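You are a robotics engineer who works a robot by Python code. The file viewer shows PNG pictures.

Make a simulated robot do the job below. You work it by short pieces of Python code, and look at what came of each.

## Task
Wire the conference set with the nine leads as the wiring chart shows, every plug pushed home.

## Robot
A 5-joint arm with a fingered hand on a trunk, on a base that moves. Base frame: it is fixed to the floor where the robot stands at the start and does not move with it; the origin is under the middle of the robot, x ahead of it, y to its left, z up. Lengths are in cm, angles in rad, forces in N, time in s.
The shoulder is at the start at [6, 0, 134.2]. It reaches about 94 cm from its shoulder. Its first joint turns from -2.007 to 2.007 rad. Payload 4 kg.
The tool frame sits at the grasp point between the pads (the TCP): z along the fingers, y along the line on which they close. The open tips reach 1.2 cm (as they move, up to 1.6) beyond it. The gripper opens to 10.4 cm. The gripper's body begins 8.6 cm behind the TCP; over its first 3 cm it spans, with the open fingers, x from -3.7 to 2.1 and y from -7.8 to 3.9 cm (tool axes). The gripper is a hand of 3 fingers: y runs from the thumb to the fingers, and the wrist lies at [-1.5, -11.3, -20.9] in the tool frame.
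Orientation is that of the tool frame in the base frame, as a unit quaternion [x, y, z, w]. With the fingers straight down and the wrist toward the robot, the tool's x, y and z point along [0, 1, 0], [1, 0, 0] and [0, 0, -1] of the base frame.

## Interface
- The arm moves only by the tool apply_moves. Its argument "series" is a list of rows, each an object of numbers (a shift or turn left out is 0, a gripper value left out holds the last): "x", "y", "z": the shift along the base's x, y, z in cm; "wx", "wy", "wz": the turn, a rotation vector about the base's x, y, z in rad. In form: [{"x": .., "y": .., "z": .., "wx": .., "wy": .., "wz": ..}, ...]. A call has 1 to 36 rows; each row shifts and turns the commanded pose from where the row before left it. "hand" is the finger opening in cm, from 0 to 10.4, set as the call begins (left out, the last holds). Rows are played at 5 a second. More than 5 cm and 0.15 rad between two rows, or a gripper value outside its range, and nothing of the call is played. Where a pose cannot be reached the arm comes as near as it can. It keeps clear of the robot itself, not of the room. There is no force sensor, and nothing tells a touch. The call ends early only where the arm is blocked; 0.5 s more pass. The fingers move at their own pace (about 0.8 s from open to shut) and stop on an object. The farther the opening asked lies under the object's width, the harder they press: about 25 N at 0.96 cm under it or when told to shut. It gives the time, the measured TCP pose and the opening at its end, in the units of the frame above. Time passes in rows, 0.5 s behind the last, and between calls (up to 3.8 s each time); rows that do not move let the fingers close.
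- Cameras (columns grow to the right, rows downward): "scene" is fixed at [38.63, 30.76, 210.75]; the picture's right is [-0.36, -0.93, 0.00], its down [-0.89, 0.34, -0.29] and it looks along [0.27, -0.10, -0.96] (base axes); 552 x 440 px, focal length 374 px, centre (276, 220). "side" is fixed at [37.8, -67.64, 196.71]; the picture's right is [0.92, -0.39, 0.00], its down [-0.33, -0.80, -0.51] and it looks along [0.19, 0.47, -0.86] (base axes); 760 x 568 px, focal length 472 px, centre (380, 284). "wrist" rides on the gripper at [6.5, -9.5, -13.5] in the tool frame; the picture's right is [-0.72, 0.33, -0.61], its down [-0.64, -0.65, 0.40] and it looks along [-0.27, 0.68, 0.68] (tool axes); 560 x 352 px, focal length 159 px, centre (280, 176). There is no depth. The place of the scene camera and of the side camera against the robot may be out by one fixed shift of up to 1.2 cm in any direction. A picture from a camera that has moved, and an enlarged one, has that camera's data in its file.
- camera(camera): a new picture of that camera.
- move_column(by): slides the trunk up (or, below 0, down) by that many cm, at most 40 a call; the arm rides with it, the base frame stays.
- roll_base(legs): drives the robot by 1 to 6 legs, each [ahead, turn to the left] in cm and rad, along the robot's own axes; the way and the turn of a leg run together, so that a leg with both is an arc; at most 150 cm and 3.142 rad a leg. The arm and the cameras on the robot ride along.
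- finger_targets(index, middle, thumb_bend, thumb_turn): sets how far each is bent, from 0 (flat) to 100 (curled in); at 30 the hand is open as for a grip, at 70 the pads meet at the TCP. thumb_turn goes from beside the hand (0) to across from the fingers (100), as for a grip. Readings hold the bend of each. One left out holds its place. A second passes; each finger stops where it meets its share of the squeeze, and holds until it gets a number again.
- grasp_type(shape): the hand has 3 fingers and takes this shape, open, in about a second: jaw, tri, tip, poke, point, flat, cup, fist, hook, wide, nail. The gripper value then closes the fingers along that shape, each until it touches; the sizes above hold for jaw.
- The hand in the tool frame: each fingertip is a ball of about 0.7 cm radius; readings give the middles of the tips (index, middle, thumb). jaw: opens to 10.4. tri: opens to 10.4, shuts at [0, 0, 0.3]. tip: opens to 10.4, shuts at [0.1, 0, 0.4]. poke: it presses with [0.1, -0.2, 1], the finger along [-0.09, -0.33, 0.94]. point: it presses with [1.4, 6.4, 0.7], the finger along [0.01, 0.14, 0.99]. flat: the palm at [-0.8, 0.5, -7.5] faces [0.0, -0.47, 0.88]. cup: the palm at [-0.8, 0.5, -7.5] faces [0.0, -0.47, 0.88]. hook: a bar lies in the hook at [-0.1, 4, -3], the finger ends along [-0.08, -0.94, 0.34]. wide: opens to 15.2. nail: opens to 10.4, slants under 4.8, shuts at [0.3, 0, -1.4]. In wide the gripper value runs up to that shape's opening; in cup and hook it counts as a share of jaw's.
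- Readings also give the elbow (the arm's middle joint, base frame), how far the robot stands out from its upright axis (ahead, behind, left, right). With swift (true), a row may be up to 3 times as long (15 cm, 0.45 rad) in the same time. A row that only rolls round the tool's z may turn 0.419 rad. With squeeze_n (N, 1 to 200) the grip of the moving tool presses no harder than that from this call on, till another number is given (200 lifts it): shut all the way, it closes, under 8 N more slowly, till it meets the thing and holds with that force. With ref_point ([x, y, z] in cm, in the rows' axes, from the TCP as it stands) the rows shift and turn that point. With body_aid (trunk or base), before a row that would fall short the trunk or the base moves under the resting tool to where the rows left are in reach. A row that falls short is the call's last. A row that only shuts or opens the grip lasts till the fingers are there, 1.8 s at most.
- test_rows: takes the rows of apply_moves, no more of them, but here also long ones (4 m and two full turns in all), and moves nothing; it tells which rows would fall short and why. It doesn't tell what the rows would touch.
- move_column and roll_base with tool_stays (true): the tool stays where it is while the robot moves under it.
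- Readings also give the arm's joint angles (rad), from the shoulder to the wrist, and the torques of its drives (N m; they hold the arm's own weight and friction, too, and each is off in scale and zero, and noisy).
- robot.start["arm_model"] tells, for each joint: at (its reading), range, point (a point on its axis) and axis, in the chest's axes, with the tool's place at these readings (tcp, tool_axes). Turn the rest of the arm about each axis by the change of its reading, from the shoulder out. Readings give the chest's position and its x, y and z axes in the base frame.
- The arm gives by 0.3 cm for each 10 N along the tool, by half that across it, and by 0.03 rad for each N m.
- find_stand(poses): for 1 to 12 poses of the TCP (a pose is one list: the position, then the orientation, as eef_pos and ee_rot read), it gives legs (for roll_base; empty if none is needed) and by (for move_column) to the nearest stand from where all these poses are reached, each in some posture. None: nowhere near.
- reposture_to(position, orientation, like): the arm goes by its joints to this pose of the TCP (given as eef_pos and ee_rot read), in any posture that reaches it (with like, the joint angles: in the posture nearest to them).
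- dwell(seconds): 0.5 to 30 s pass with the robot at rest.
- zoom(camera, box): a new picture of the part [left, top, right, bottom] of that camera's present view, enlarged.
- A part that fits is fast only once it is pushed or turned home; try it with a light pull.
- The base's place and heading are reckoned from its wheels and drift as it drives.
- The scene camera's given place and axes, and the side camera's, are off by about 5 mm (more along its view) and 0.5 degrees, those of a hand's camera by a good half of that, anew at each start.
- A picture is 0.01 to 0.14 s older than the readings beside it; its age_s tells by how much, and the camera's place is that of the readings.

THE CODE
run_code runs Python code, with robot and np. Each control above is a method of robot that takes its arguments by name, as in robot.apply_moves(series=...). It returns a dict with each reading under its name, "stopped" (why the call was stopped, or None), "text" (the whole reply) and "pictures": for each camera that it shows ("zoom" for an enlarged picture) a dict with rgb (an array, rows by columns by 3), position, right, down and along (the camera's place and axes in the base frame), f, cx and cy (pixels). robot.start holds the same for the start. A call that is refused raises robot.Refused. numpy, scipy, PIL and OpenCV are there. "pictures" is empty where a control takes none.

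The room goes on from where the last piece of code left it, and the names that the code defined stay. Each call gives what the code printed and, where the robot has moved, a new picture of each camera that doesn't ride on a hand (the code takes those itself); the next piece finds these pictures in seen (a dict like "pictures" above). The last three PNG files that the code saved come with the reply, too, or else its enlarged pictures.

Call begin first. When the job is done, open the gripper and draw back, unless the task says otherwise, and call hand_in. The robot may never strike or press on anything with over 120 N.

Request:
begin()

```text
The code runs in /workdir/runs/start0.
time_s: 0.0
eef_pos: [40.16, -19.72, 102.18]
ee_rot: [0.856, 0.454, 0.134, 0.208]
grip_width: 10.37
shape: jaw
bend: [30.0, 30.0, 30.0, 97.0]
fingertips: [[0.57, 5.77, 0.26], [-1.12, 5.86, 0.45], [0.02, -5.94, 0.22]]
joint angles: [0.565, 1.018, 0.0, 2.557, 0.0, -1.578, 0.045]
joint torques: [0.13, -13.76, 0.47, 1.51, -0.01, -0.92, 0.07]
elbow: [32.16, -16.12, 148.51]
trunk travel left (down, up): [-85.5, 13.5]
robot x, y, heading: [0.25, 0.13, -0.0]
stands out: [46.0, 28.6, 32.6, 32.6]
chest position: [0.06, 0.0, 134.12]
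chest axes: [[1.0, 0.0, 0.0], [0.0, 1.0, 0.0], [0.0, 0.0, 1.0]]
at 0 s; pictures: scene, side
```

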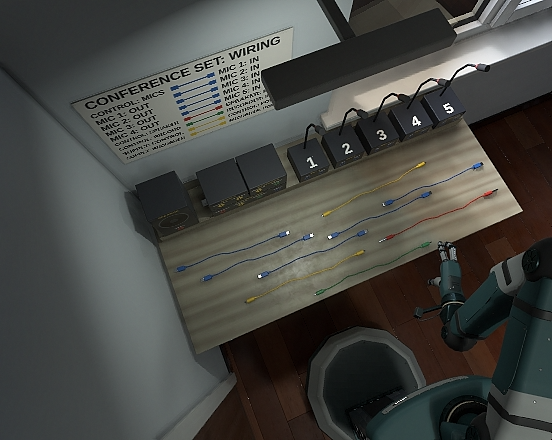

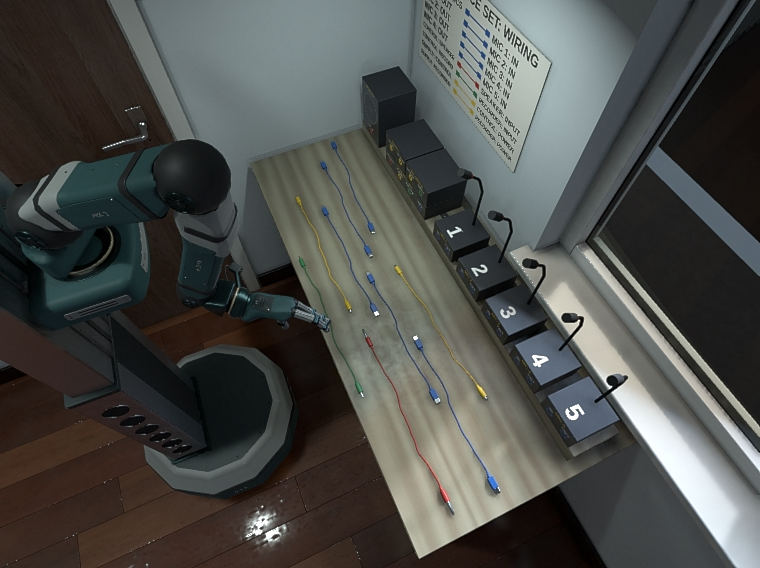

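```python
import json
from PIL import Image
print(robot.start.keys())
print(robot.start["arm_model"])
def save(p,name):
    Image.fromarray(np.asarray(p['rgb']).astype(np.uint8)).save(name)
r=robot.zoom(camera="scene",box=[60,20,310,170]); save(r['pictures']['zoom'],'a.png')
r=robot.zoom(camera="side",box=[410,0,570,180]); save(r['pictures']['zoom'],'b.png')
r=robot.camera(camera="wrist"); save(r['pictures']['wrist'],'c.png')
print({k:v for k,v in r['pictures']['wrist'].items() if k!='rgb'})
print(r['text'])
```

```text
dict_keys(['stopped', 'text', 'time_s', 'eef_pos', 'ee_rot', 'grip_width', 'shape', 'bend', 'fingertips', 'joint angles', 'joint torques', 'elbow', 'trunk travel left (down, up)', 'robot x, y, heading', 'stands out', 'chest position', 'chest axes', 'pictures', 'arm_model'])
{'at': [0.56549, 1.0177, 0.0, 2.55603, 0.0, -1.57708, 0.04555], 'range': [[-1.95477, 1.95477], [-0.31416, 2.70526], [0.0, 0.0], [0.03491, 2.56563], [0.0, 0.0], [-2.00713, 2.00713], [-3.00197, 3.00197]], 'point': [[6.0, 0.0, -9.99], [6.0, 0.0, 0.01], [13.31, -4.64, 5.36], [32.04, -16.52, 14.66], [30.89, -15.8, 2.79], [22.36, -10.38, -19.11], [27.74, -13.8, -22.0]], 'axis': [[0.0, 0.0, -1.0], [0.5358, 0.8443, 0.0], [0.0, 0.0, 0.0], [0.5358, 0.8443, 0.0], [0.0, 0.0, 0.0], [0.5358, 0.8443, 0.0], [0.7689, -0.4879, -0.4131]], 'slides': [False, False, False, False, False, False, False], 'tcp': [40.15, -19.69, -31.98], 'tool_axes': [[0.5511, 0.8334, 0.0415], [0.7215, -0.501, 0.4779], [0.4191, -0.2334, -0.8774]]}
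{'position': array([ 31.29,  -6.39, 109.75]), 'right': array([-0.4187, -0.6196,  0.6639]), 'down': array([-0.6538, -0.3017, -0.6939]), 'along': array([ 0.6303, -0.7247, -0.2787]), 'f': 159.2, 'cx': 280.0, 'cy': 176.0, 'age_s': 0.015}
taken
at 0 s; pictures: a.png, b.png, c.png
```

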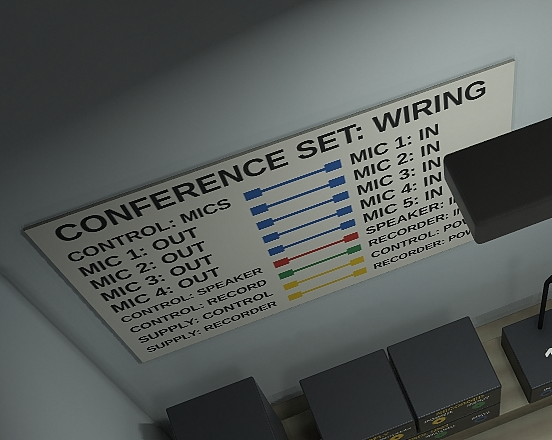

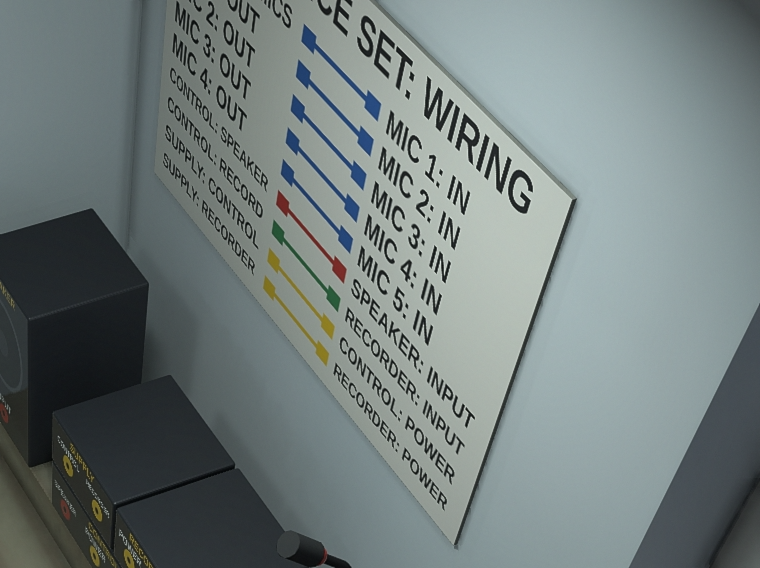

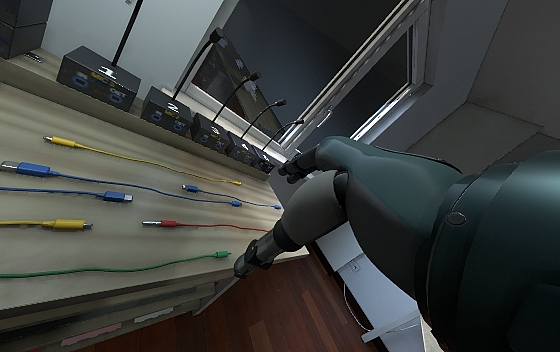

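```python
r=robot.zoom(camera="scene",box=[130,130,300,265]); save(r['pictures']['zoom'],'a.png')
r=robot.zoom(camera="side",box=[350,90,490,230]); save(r['pictures']['zoom'],'b.png')
r=robot.zoom(camera="scene",box=[270,70,480,210]); save(r['pictures']['zoom'],'c.png')
print({k:v for k,v in r['pictures']['zoom'].items() if k!='rgb'})
```

```text
{'position': array([ 38.63,  30.76, 210.75]), 'right': array([-0.3569, -0.9341,  0.    ]), 'down': array([-0.8936,  0.3415, -0.2912]), 'along': array([ 0.272 , -0.1039, -0.9567]), 'f': 982.8, 'cx': 15.8, 'cy': 430.3, 'age_s': 0.099}
at 0 s; pictures: a.png, b.png, c.png
```

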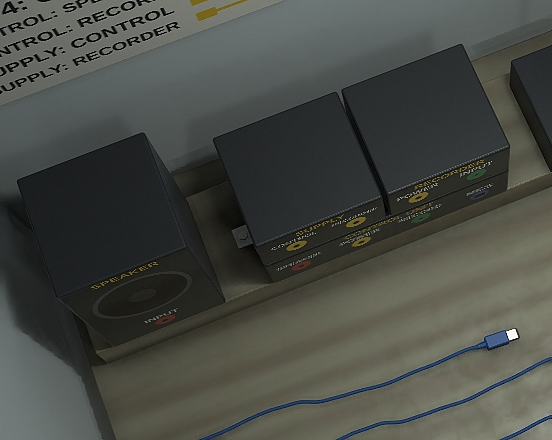

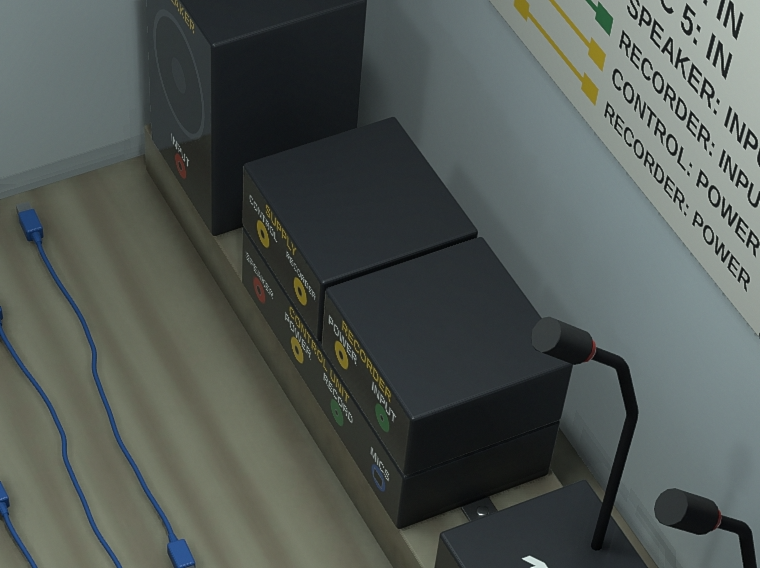

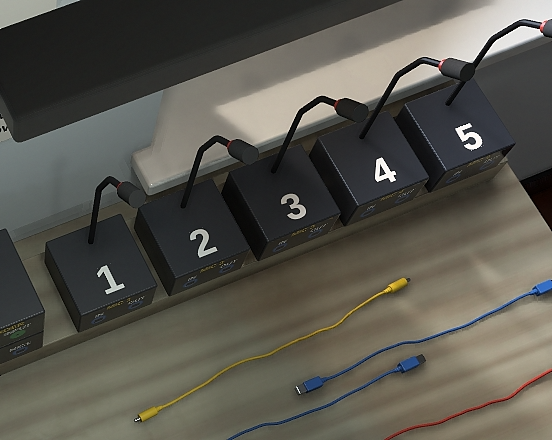

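```python
r=robot.zoom(camera="scene",box=[165,190,345,325]); save(r['pictures']['zoom'],'a.png')
r=robot.zoom(camera="scene",box=[310,140,510,300]); save(r['pictures']['zoom'],'b.png')
r=robot.zoom(camera="side",box=[310,240,530,530]); save(r['pictures']['zoom'],'c.png')
print({k:v for k,v in r['pictures']['zoom'].items() if k!='rgb'})
```

```text
{'position': array([ 37.8 , -67.64, 196.71]), 'right': array([ 0.9229, -0.3851,  0.    ]), 'down': array([-0.3323, -0.7964, -0.5052]), 'along': array([ 0.1945,  0.4663, -0.863 ]), 'f': 923.7, 'cx': 301.7, 'cy': 86.2, 'age_s': 0.111}
at 0 s; pictures: a.png, b.png, c.png
```

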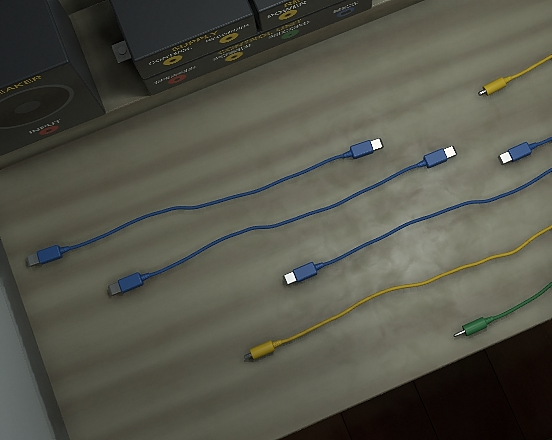

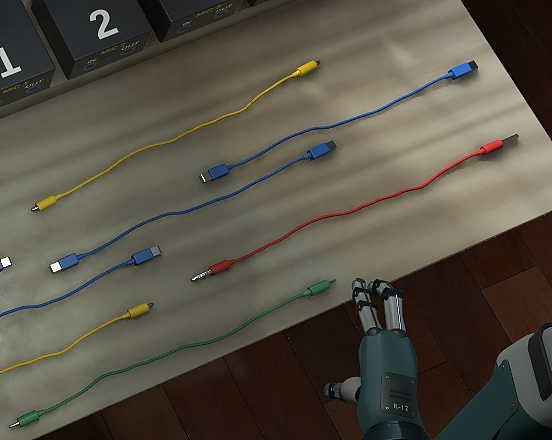

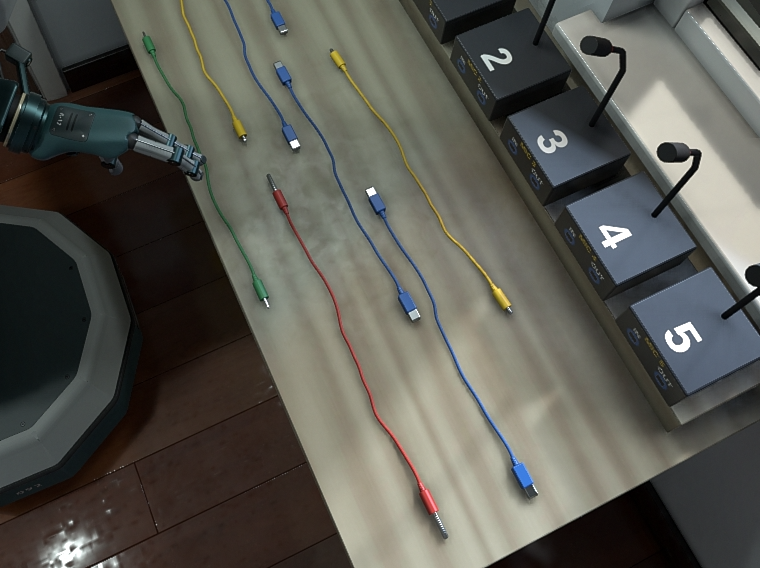

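```python
import time
from scipy.spatial.transform import Rotation as Rot
np.set_printoptions(precision=3,suppress=True,linewidth=150)
S0=robot.start['pictures']['scene']; D0=robot.start['pictures']['side']
def ray(p,u,v):
    d=np.array(p['along'])+np.array(p['right'])*(u-p['cx'])/p['f']+np.array(p['down'])*(v-p['cy'])/p['f']
    return np.array(p['position'],float), d/np.linalg.norm(d)
def proj(p,X):
    X=np.asarray(X,float)-np.array(p['position'])
    z=X@np.array(p['along'])
    return np.stack([p['cx']+p['f']*(X@np.array(p['right']))/z, p['cy']+p['f']*(X@np.array(p['down']))/z],-1)
def tri(rays):
    A=np.zeros((3,3));b=np.zeros(3)
    for o,d in rays:
        M=np.eye(3)-np.outer(d,d);A+=M;b+=M@o
    X=np.linalg.solve(A,b)
    return X,[round(float(np.linalg.norm(np.cross(X-o,d))),2) for o,d in rays]
def onplane(p,u,v,ax,val):
    o,d=ray(p,u,v); return o+d*(val-o[ax])/d[ax]
pairs={'tabFL':((197,354),(251,163)),'tabFR':((523,210),(420,558)),'red_R':((491,193),(446,497)),'blueR':((477,166),(493,483)),'blue1L':((181,269),(334,146)),'greenR':((426,245),(359,388)),
'mic5':((447,108),(574,411)),'mic1':((312,163),(455,231)),'head5':((483,68),(617,381)),'head1':((320,144),(465,173)),'spkTopFL':((147,222),(362,78)),'spkTopFR':((188,207),(378,101))}
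for k,(a,b) in pairs.items():
    print(k,*tri([ray(S0,*a),ray(D0,*b)]))
print(robot.start['text'])
```

```text
tabFL [42.117 57.717 78.233] [0.1, 0.1]
tabFR [ 46.448 -70.605  78.965] [0.53, 0.53]
red_R [ 56.63  -62.021  80.281] [0.31, 0.31]
blueR [ 68.326 -63.5    79.078] [0.41, 0.41]
blue1L [71.293 54.504 78.18 ] [0.06, 0.06]
greenR [ 47.687 -30.571  79.375] [0.24, 0.24]
mic5 [ 90.629 -57.594  89.164] [0.59, 0.59]
mic1 [88.21  -1.893 89.554] [0.08, 0.08]
head5 [ 89.579 -58.151 112.466] [0.32, 0.32]
head1 [ 86.137  -1.038 111.36 ] [1.76, 1.76]
spkTopFL [ 83.283  55.995 100.926] [0.08, 0.08]
spkTopFR [ 83.152  42.72  101.964] [0.04, 0.04]
time_s: 0.0
eef_pos: [40.16, -19.72, 102.18]
ee_rot: [0.856, 0.454, 0.134, 0.208]
grip_width: 10.37
shape: jaw
bend: [30.0, 30.0, 30.0, 97.0]
fingertips: [[0.57, 5.77, 0.26], [-1.12, 5.86, 0.45], [0.02, -5.94, 0.22]]
joint angles: [0.565, 1.018, 0.0, 2.557, 0.0, -1.578, 0.045]
joint torques: [0.13, -13.76, 0.47, 1.51, -0.01, -0.92, 0.07]
elbow: [32.16, -16.12, 148.51]
trunk travel left (down, up): [-85.5, 13.5]
robot x, y, heading: [0.25, 0.13, -0.0]
stands out: [46.0, 28.6, 32.6, 32.6]
chest position: [0.06, 0.0, 134.12]
chest axes: [[1.0, 0.0, 0.0], [0.0, 1.0, 0.0], [0.0, 0.0, 1.0]]
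at 0 s; pictures: none, as the robot has not moved
```

```python
def zoomat(cam,X,mag=6):
    P=S0 if cam=='scene' else D0
    u,v=proj(P,X); H,W=P['rgb'].shape[:2]
    w,h=W/mag,H/mag
    l=min(max(u-w/2,0),W-w); t=min(max(v-h/2,0),H-h)
    return robot.zoom(camera=cam,box=[float(l),float(t),float(l+w),float(t+h)])['pictures']['zoom']
def up(p,name,s=2,gain=1.0):
    im=np.clip(np.asarray(p['rgb']).astype(float)*gain,0,255).astype(np.uint8)
    Image.fromarray(im).resize((int(im.shape[1]*s),int(im.shape[0]*s)),Image.BICUBIC).save(name)
a=zoomat('scene',[84,18,86]); up(a,'a.png',2,1.6)
b=zoomat('side',[84,16,86]); up(b,'b.png',1.5,1.6)
c=zoomat('scene',[85,-10,84]); up(c,'c.png',2,1.6)
print({k:v for k,v in c.items() if k!='rgb'})
```

```text
{'position': array([ 38.63,  30.76, 210.75]), 'right': array([-0.357, -0.934,  0.   ]), 'down': array([-0.894,  0.342, -0.291]), 'along': array([ 0.272, -0.104, -0.957]), 'f': 2243.4, 'cx': -73.8, 'cy': 519.7, 'age_s': 0.099}
at 0 s; pictures: a.png, b.png, c.png
```

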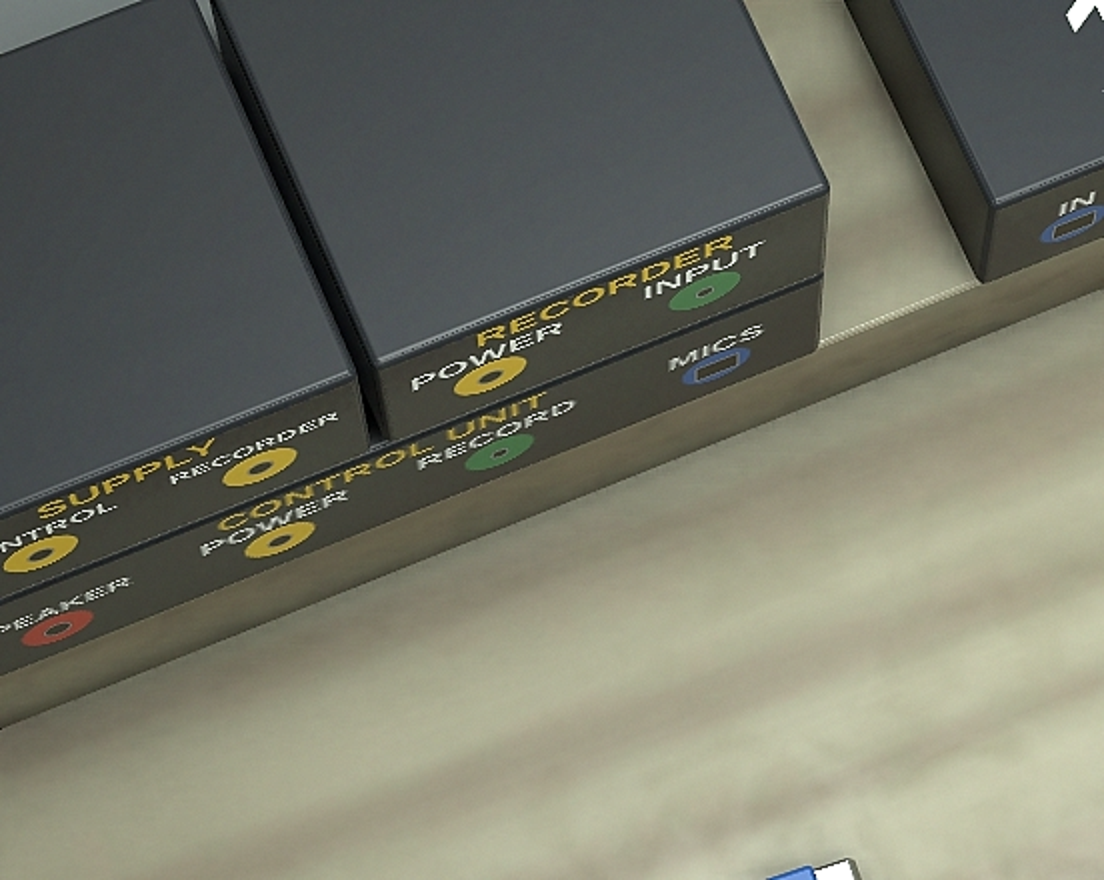

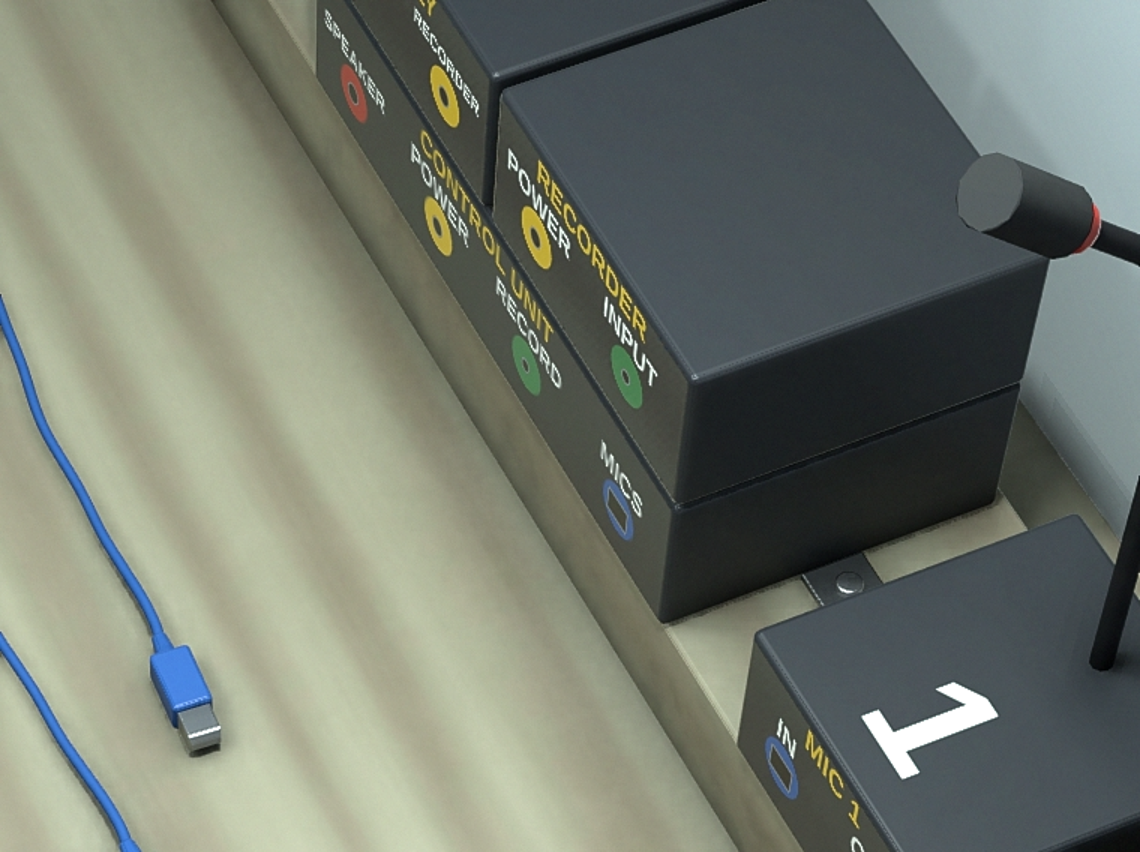

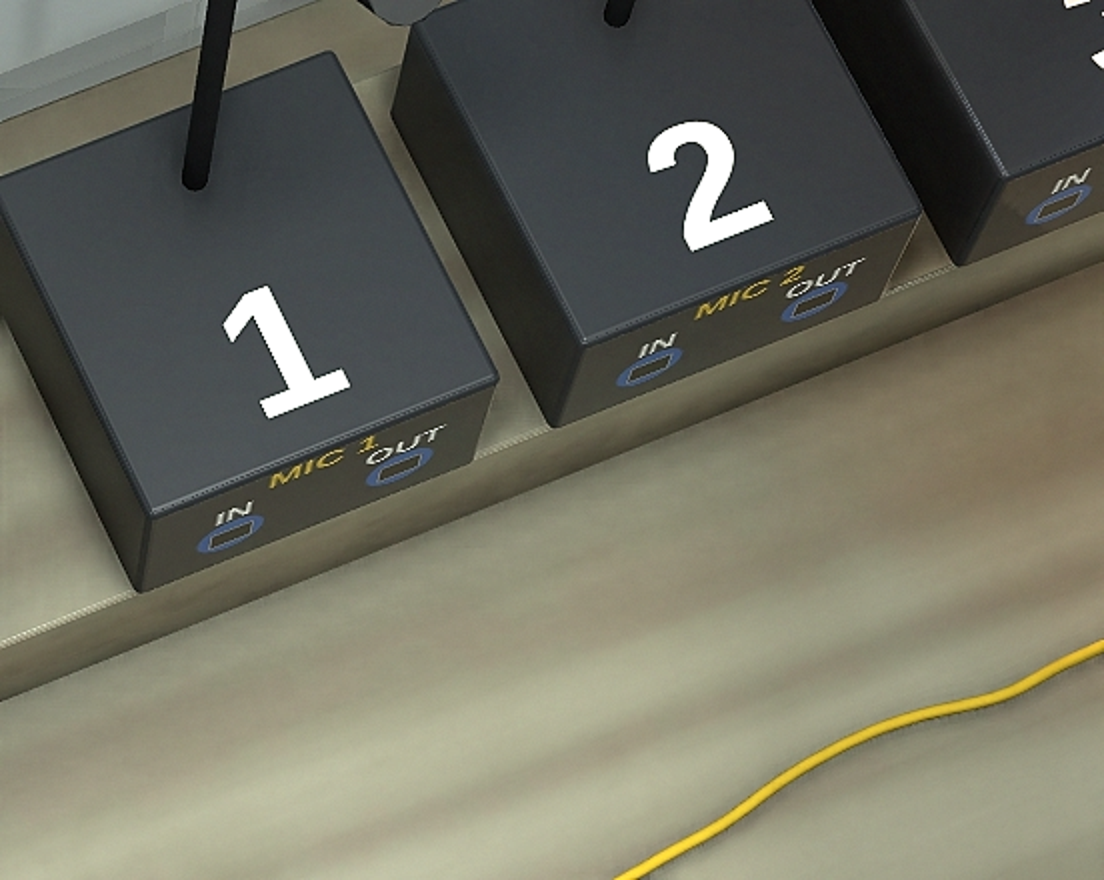

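```python
a=zoomat('scene',[64,4,79]); up(a,'a.png',2,1.3)
b=zoomat('side',[60,-8,79]); up(b,'b.png',1.5,1.3)
c=zoomat('side',[62,-58,79]); up(c,'c.png',1.5,1.3)
```

```text
at 0 s; pictures: a.png, b.png, c.png
```

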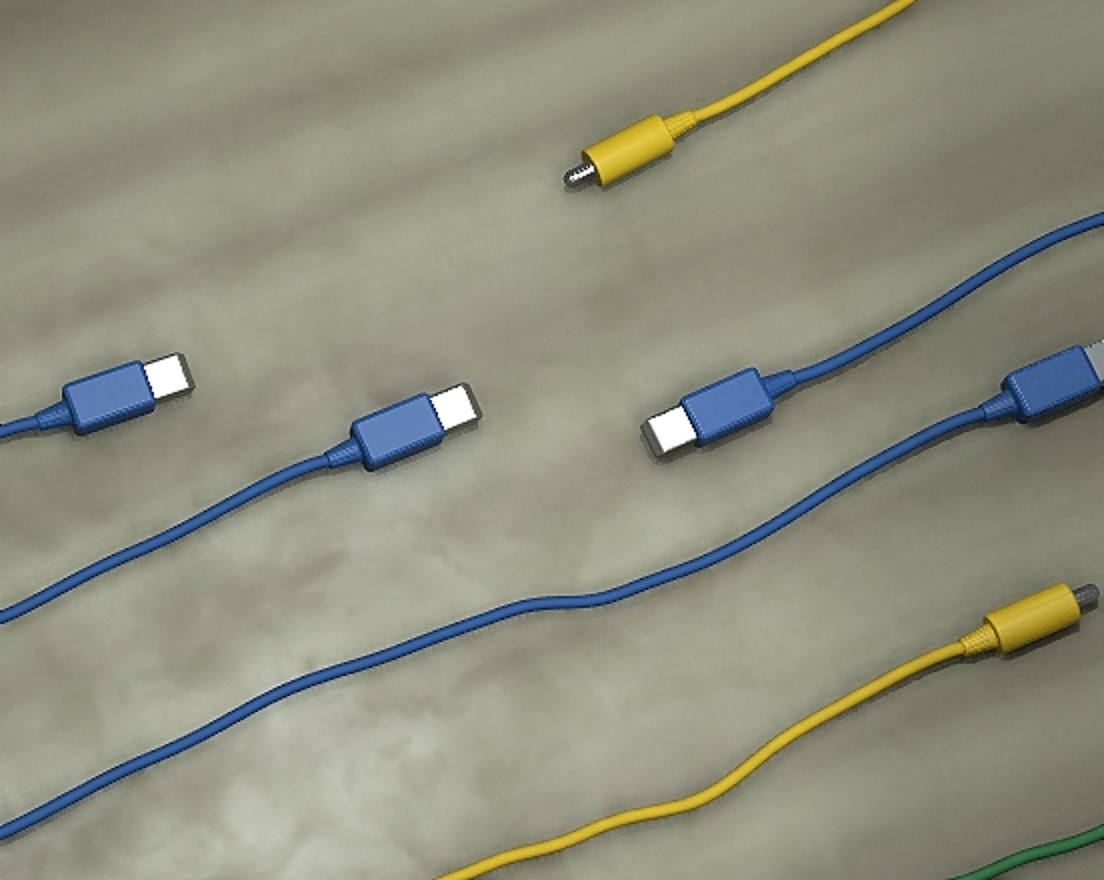

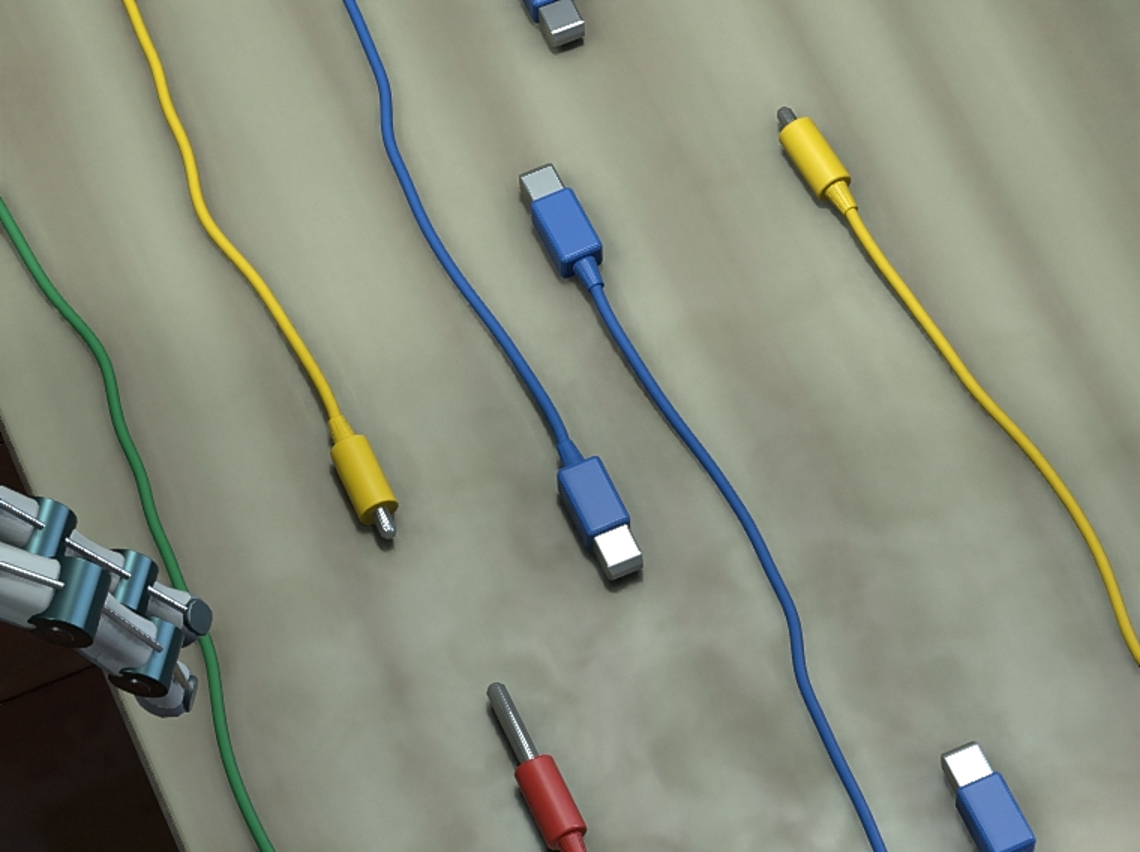

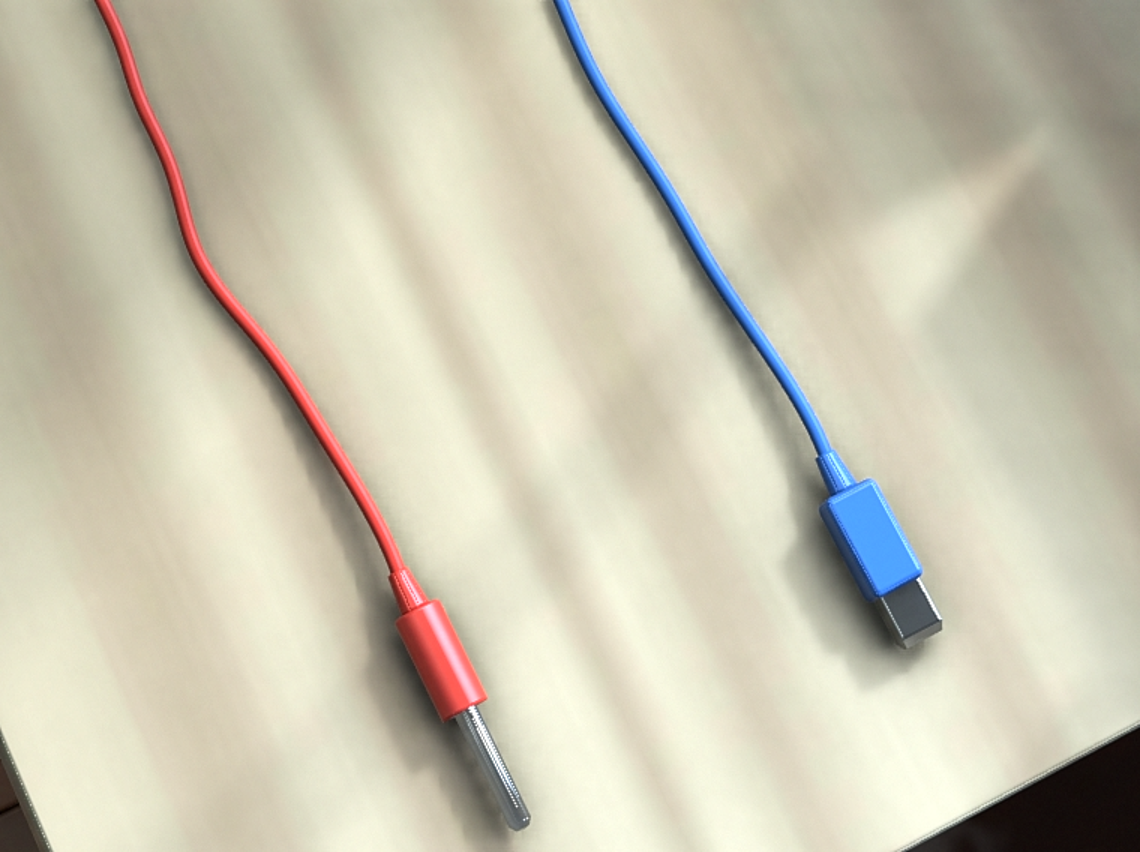

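```python
AM=robot.start['arm_model']
JI=[0,1,3,5,6]
def fk_chest(q7):
    R=np.array(AM['tool_axes']).T; U,_,Vt=np.linalg.svd(R); R=U@Vt
    p=np.array(AM['tcp'],float)
    for i in JI[::-1]:
        a=np.array(AM['axis'][i]); a/=np.linalg.norm(a); o=np.array(AM['point'][i])
        Q=Rot.from_rotvec(a*(q7[i]-AM['at'][i])).as_matrix()
        p=o+Q@(p-o); R=Q@R
    return p,R
p0,R0=fk_chest(AM['at'])
print(p0,R0, Rot.from_quat(robot.start['ee_rot']).as_matrix())
W_T=R0.T@(np.array(AM['point'][5])-p0); R_T=R0.T@np.array(AM['axis'][6]); R_T/=np.linalg.norm(R_T)
print(W_T,R_T)
pz,Rz=fk_chest([0]*7); print(pz,Rz)
w=robot.zoom(camera='wrist',box=[0,190,260,352])['pictures']['zoom']; up(w,'a.png',2,2.2)
b=robot.zoom(camera='side',box=[130,150,430,500])['pictures']['zoom']; up(b,'b.png',1.5,1.8)
c=robot.zoom(camera='scene',box=[180,240,552,440])['pictures']['zoom']; up(c,'c.png',2,2)
```

```text
[ 40.15 -19.69 -31.98] [[ 0.551  0.722  0.419]
 [ 0.833 -0.501 -0.233]
 [ 0.042  0.478 -0.877]] [[ 0.552  0.721  0.418]
 [ 0.833 -0.501 -0.234]
 [ 0.041  0.478 -0.878]]
[ -1.511 -11.35  -20.921] [-0.     0.602  0.799]
[ 9.528  1.514 92.951] [[-0.    -0.799  0.602]
 [ 1.    -0.     0.   ]
 [-0.     0.602  0.799]]
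at 0 s; pictures: a.png, b.png, c.png
```

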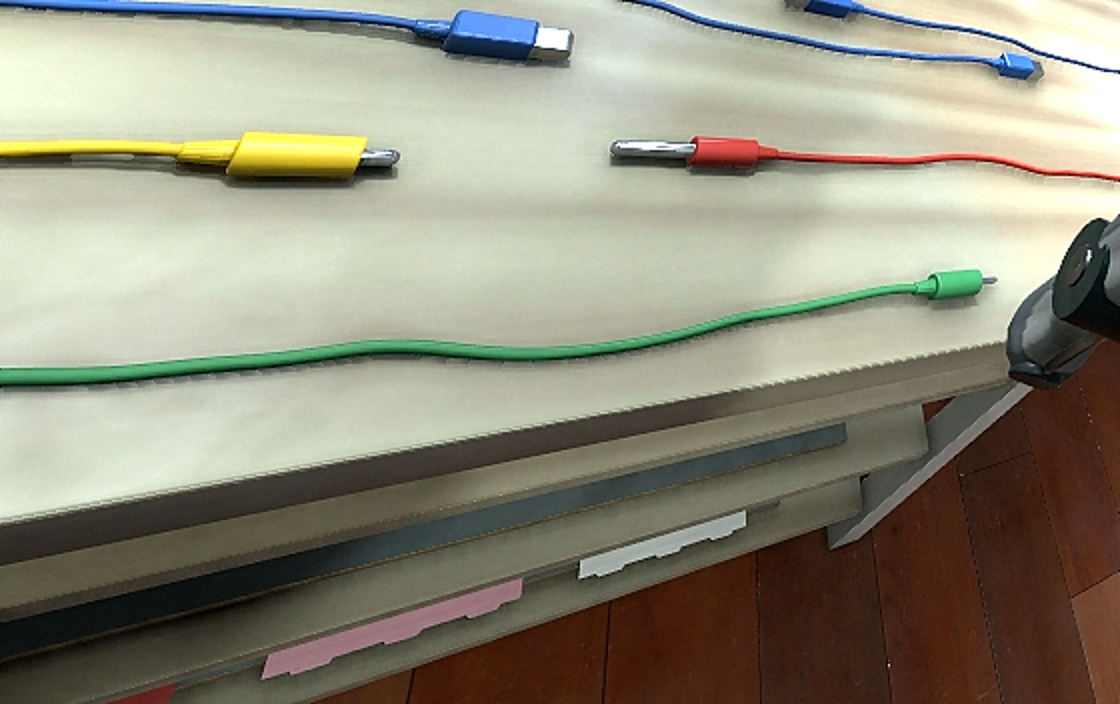

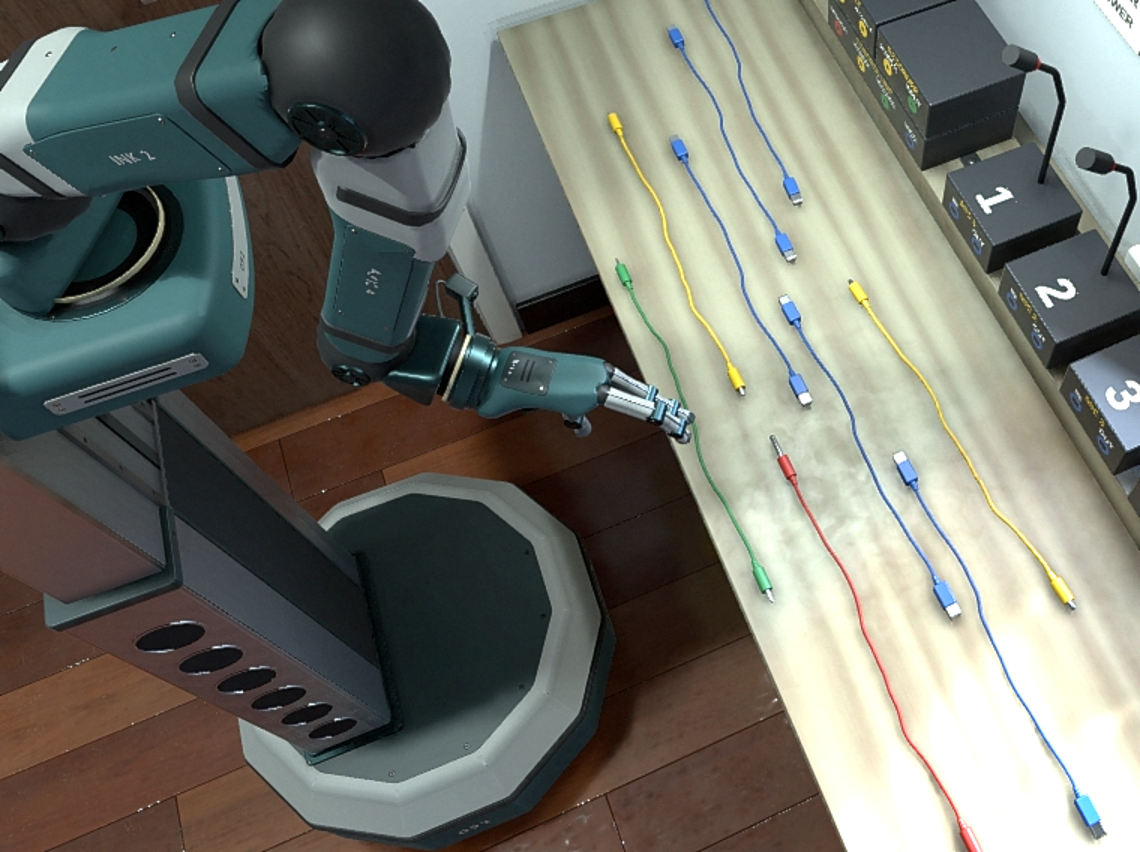

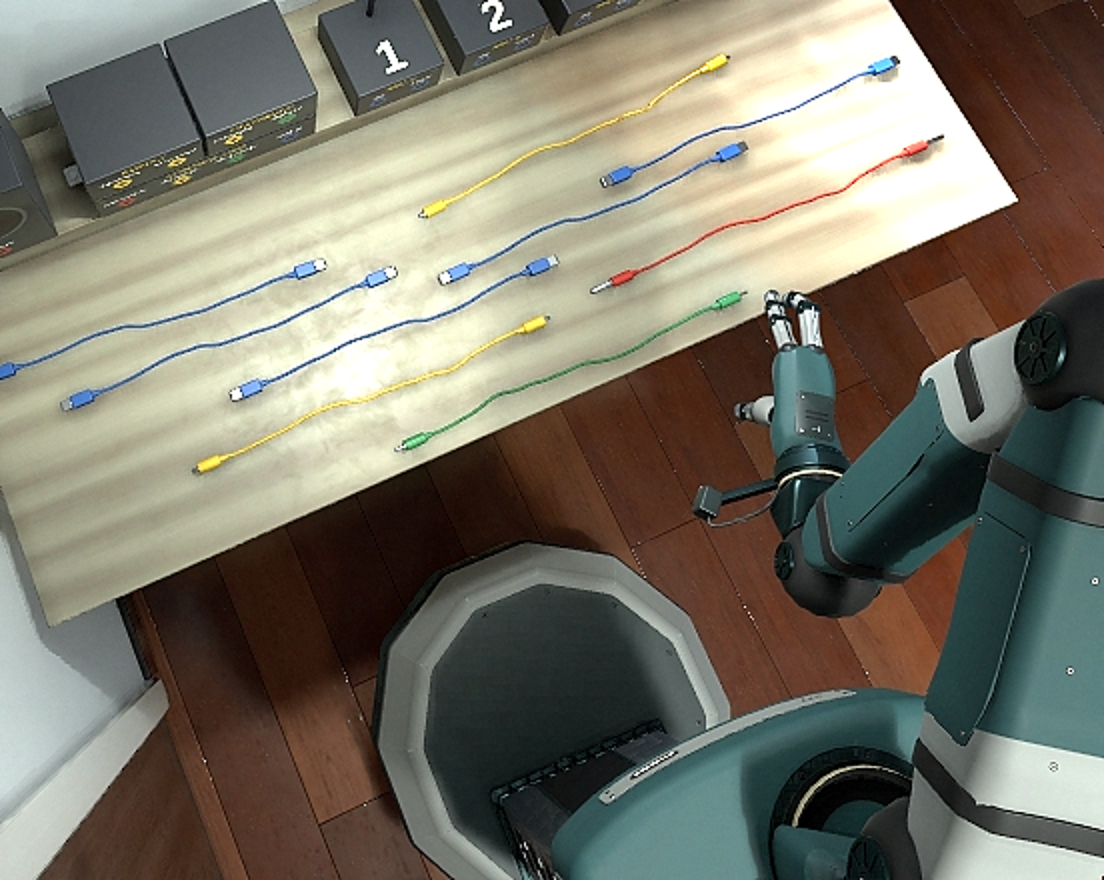

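```python
print('leg foot',onplane(w,832/2,547/2,2,0),onplane(w,853/2,540/2,2,0))
for z in (5,10,15,20,25): print('low shelf',z,onplane(w,500/2,637/2,2,z),onplane(w,860/2,510/2,2,z))
print('edge',onplane(w,0,522/2,2,78.3),onplane(w,1000/2,343/2,2,78.3))
for z in (10,15,20):
    print(z,[onplane(c,u/2,v/2,2,z) for u,v in [(372,730),(385,632),(440,570),(525,541),(613,556),(690,612),(730,702)]])
# ring detection
import cv2
def rings(p,col):
    im=np.asarray(p['rgb']).astype(float); R_,G,B=im[...,0],im[...,1],im[...,2]
    m={'blue':(B>R_*1.35)&(B>G*1.15),'yellow':(R_>B*1.8)&(G>B*1.5),'green':(G>R_*1.3)&(G>B*1.15),'red':(R_>G*1.5)&(R_>B*1.5)}[col]
    return m
socks_guess={}
Z={}
for nm,X in {'spk':[83,49,85],'ctl':[84,23,88],'m12':[85,-9,85],'m34':[86,-37,85],'m5':[87,-55,85]}.items():
    Z[nm]=(zoomat('scene',X),zoomat('side',X))
def mont(ps,name,s=1,gain=1.5,cols=2):
    ims=[np.clip(np.asarray(p['rgb'] if isinstance(p,dict) else p).astype(float)*gain,0,255).astype(np.uint8) for p in ps]
    H=max(i.shape[0] for i in ims);W=max(i.shape[1] for i in ims)
    rows=(len(ims)+cols-1)//cols
    out=np.zeros((H*rows,W*cols,3),np.uint8)
    for k,i in enumerate(ims): out[(k//cols)*H:(k//cols)*H+i.shape[0],(k%cols)*W:(k%cols)*W+i.shape[1]]=i
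    Image.fromarray(out).resize((int(W*cols*s),int(H*rows*s)),Image.BICUBIC).save(name)
mont(Z['spk']+Z['ctl'],'a.png');mont(Z['m12']+Z['m34'],'b.png');mont(Z['m5'],'c.png')
```

```text
leg foot [ 56.367 -63.576   0.   ] [ 56.378 -66.287  -0.   ]
low shelf 5 [ 56.653 -31.009   5.   ] [ 58.136 -64.742   5.   ]
low shelf 10 [ 55.442 -29.834  10.   ] [ 56.855 -61.957  10.   ]
low shelf 15 [ 54.231 -28.659  15.   ] [ 55.573 -59.172  15.   ]
low shelf 20 [ 53.021 -27.484  20.   ] [ 54.292 -56.386  20.   ]
low shelf 25 [ 51.81  -26.309  25.   ] [ 53.01  -53.601  25.   ]
edge [43.955 -4.657 78.3  ] [ 44.774 -31.866  78.3  ]
10 [array([ 8.93 , 26.642, 10.   ]), array([22.327, 18.78 , 10.   ]), array([28.257,  6.054, 10.   ]), array([27.411, -9.676, 10.   ]), array([ 19.681, -22.893,  10.   ]), array([  6.684, -31.179,  10.   ]), array([ -8.462, -30.935,  10.   ])]
15 [array([ 9.67 , 26.745, 15.   ]), array([22.733, 19.078, 15.   ]), array([28.515,  6.669, 15.   ]), array([27.69 , -8.669, 15.   ]), array([ 20.153, -21.557,  15.   ]), array([  7.48 , -29.636,  15.   ]), array([ -7.289, -29.399,  15.   ])]
20 [array([10.41 , 26.847, 20.   ]), array([23.139, 19.376, 20.   ]), array([28.774,  7.284, 20.   ]), array([27.97 , -7.662, 20.   ]), array([ 20.625, -20.22 ,  20.   ]), array([  8.275, -28.094,  20.   ]), array([ -6.117, -27.862,  20.   ])]
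at 0 s; pictures: a.png, b.png, c.png
```

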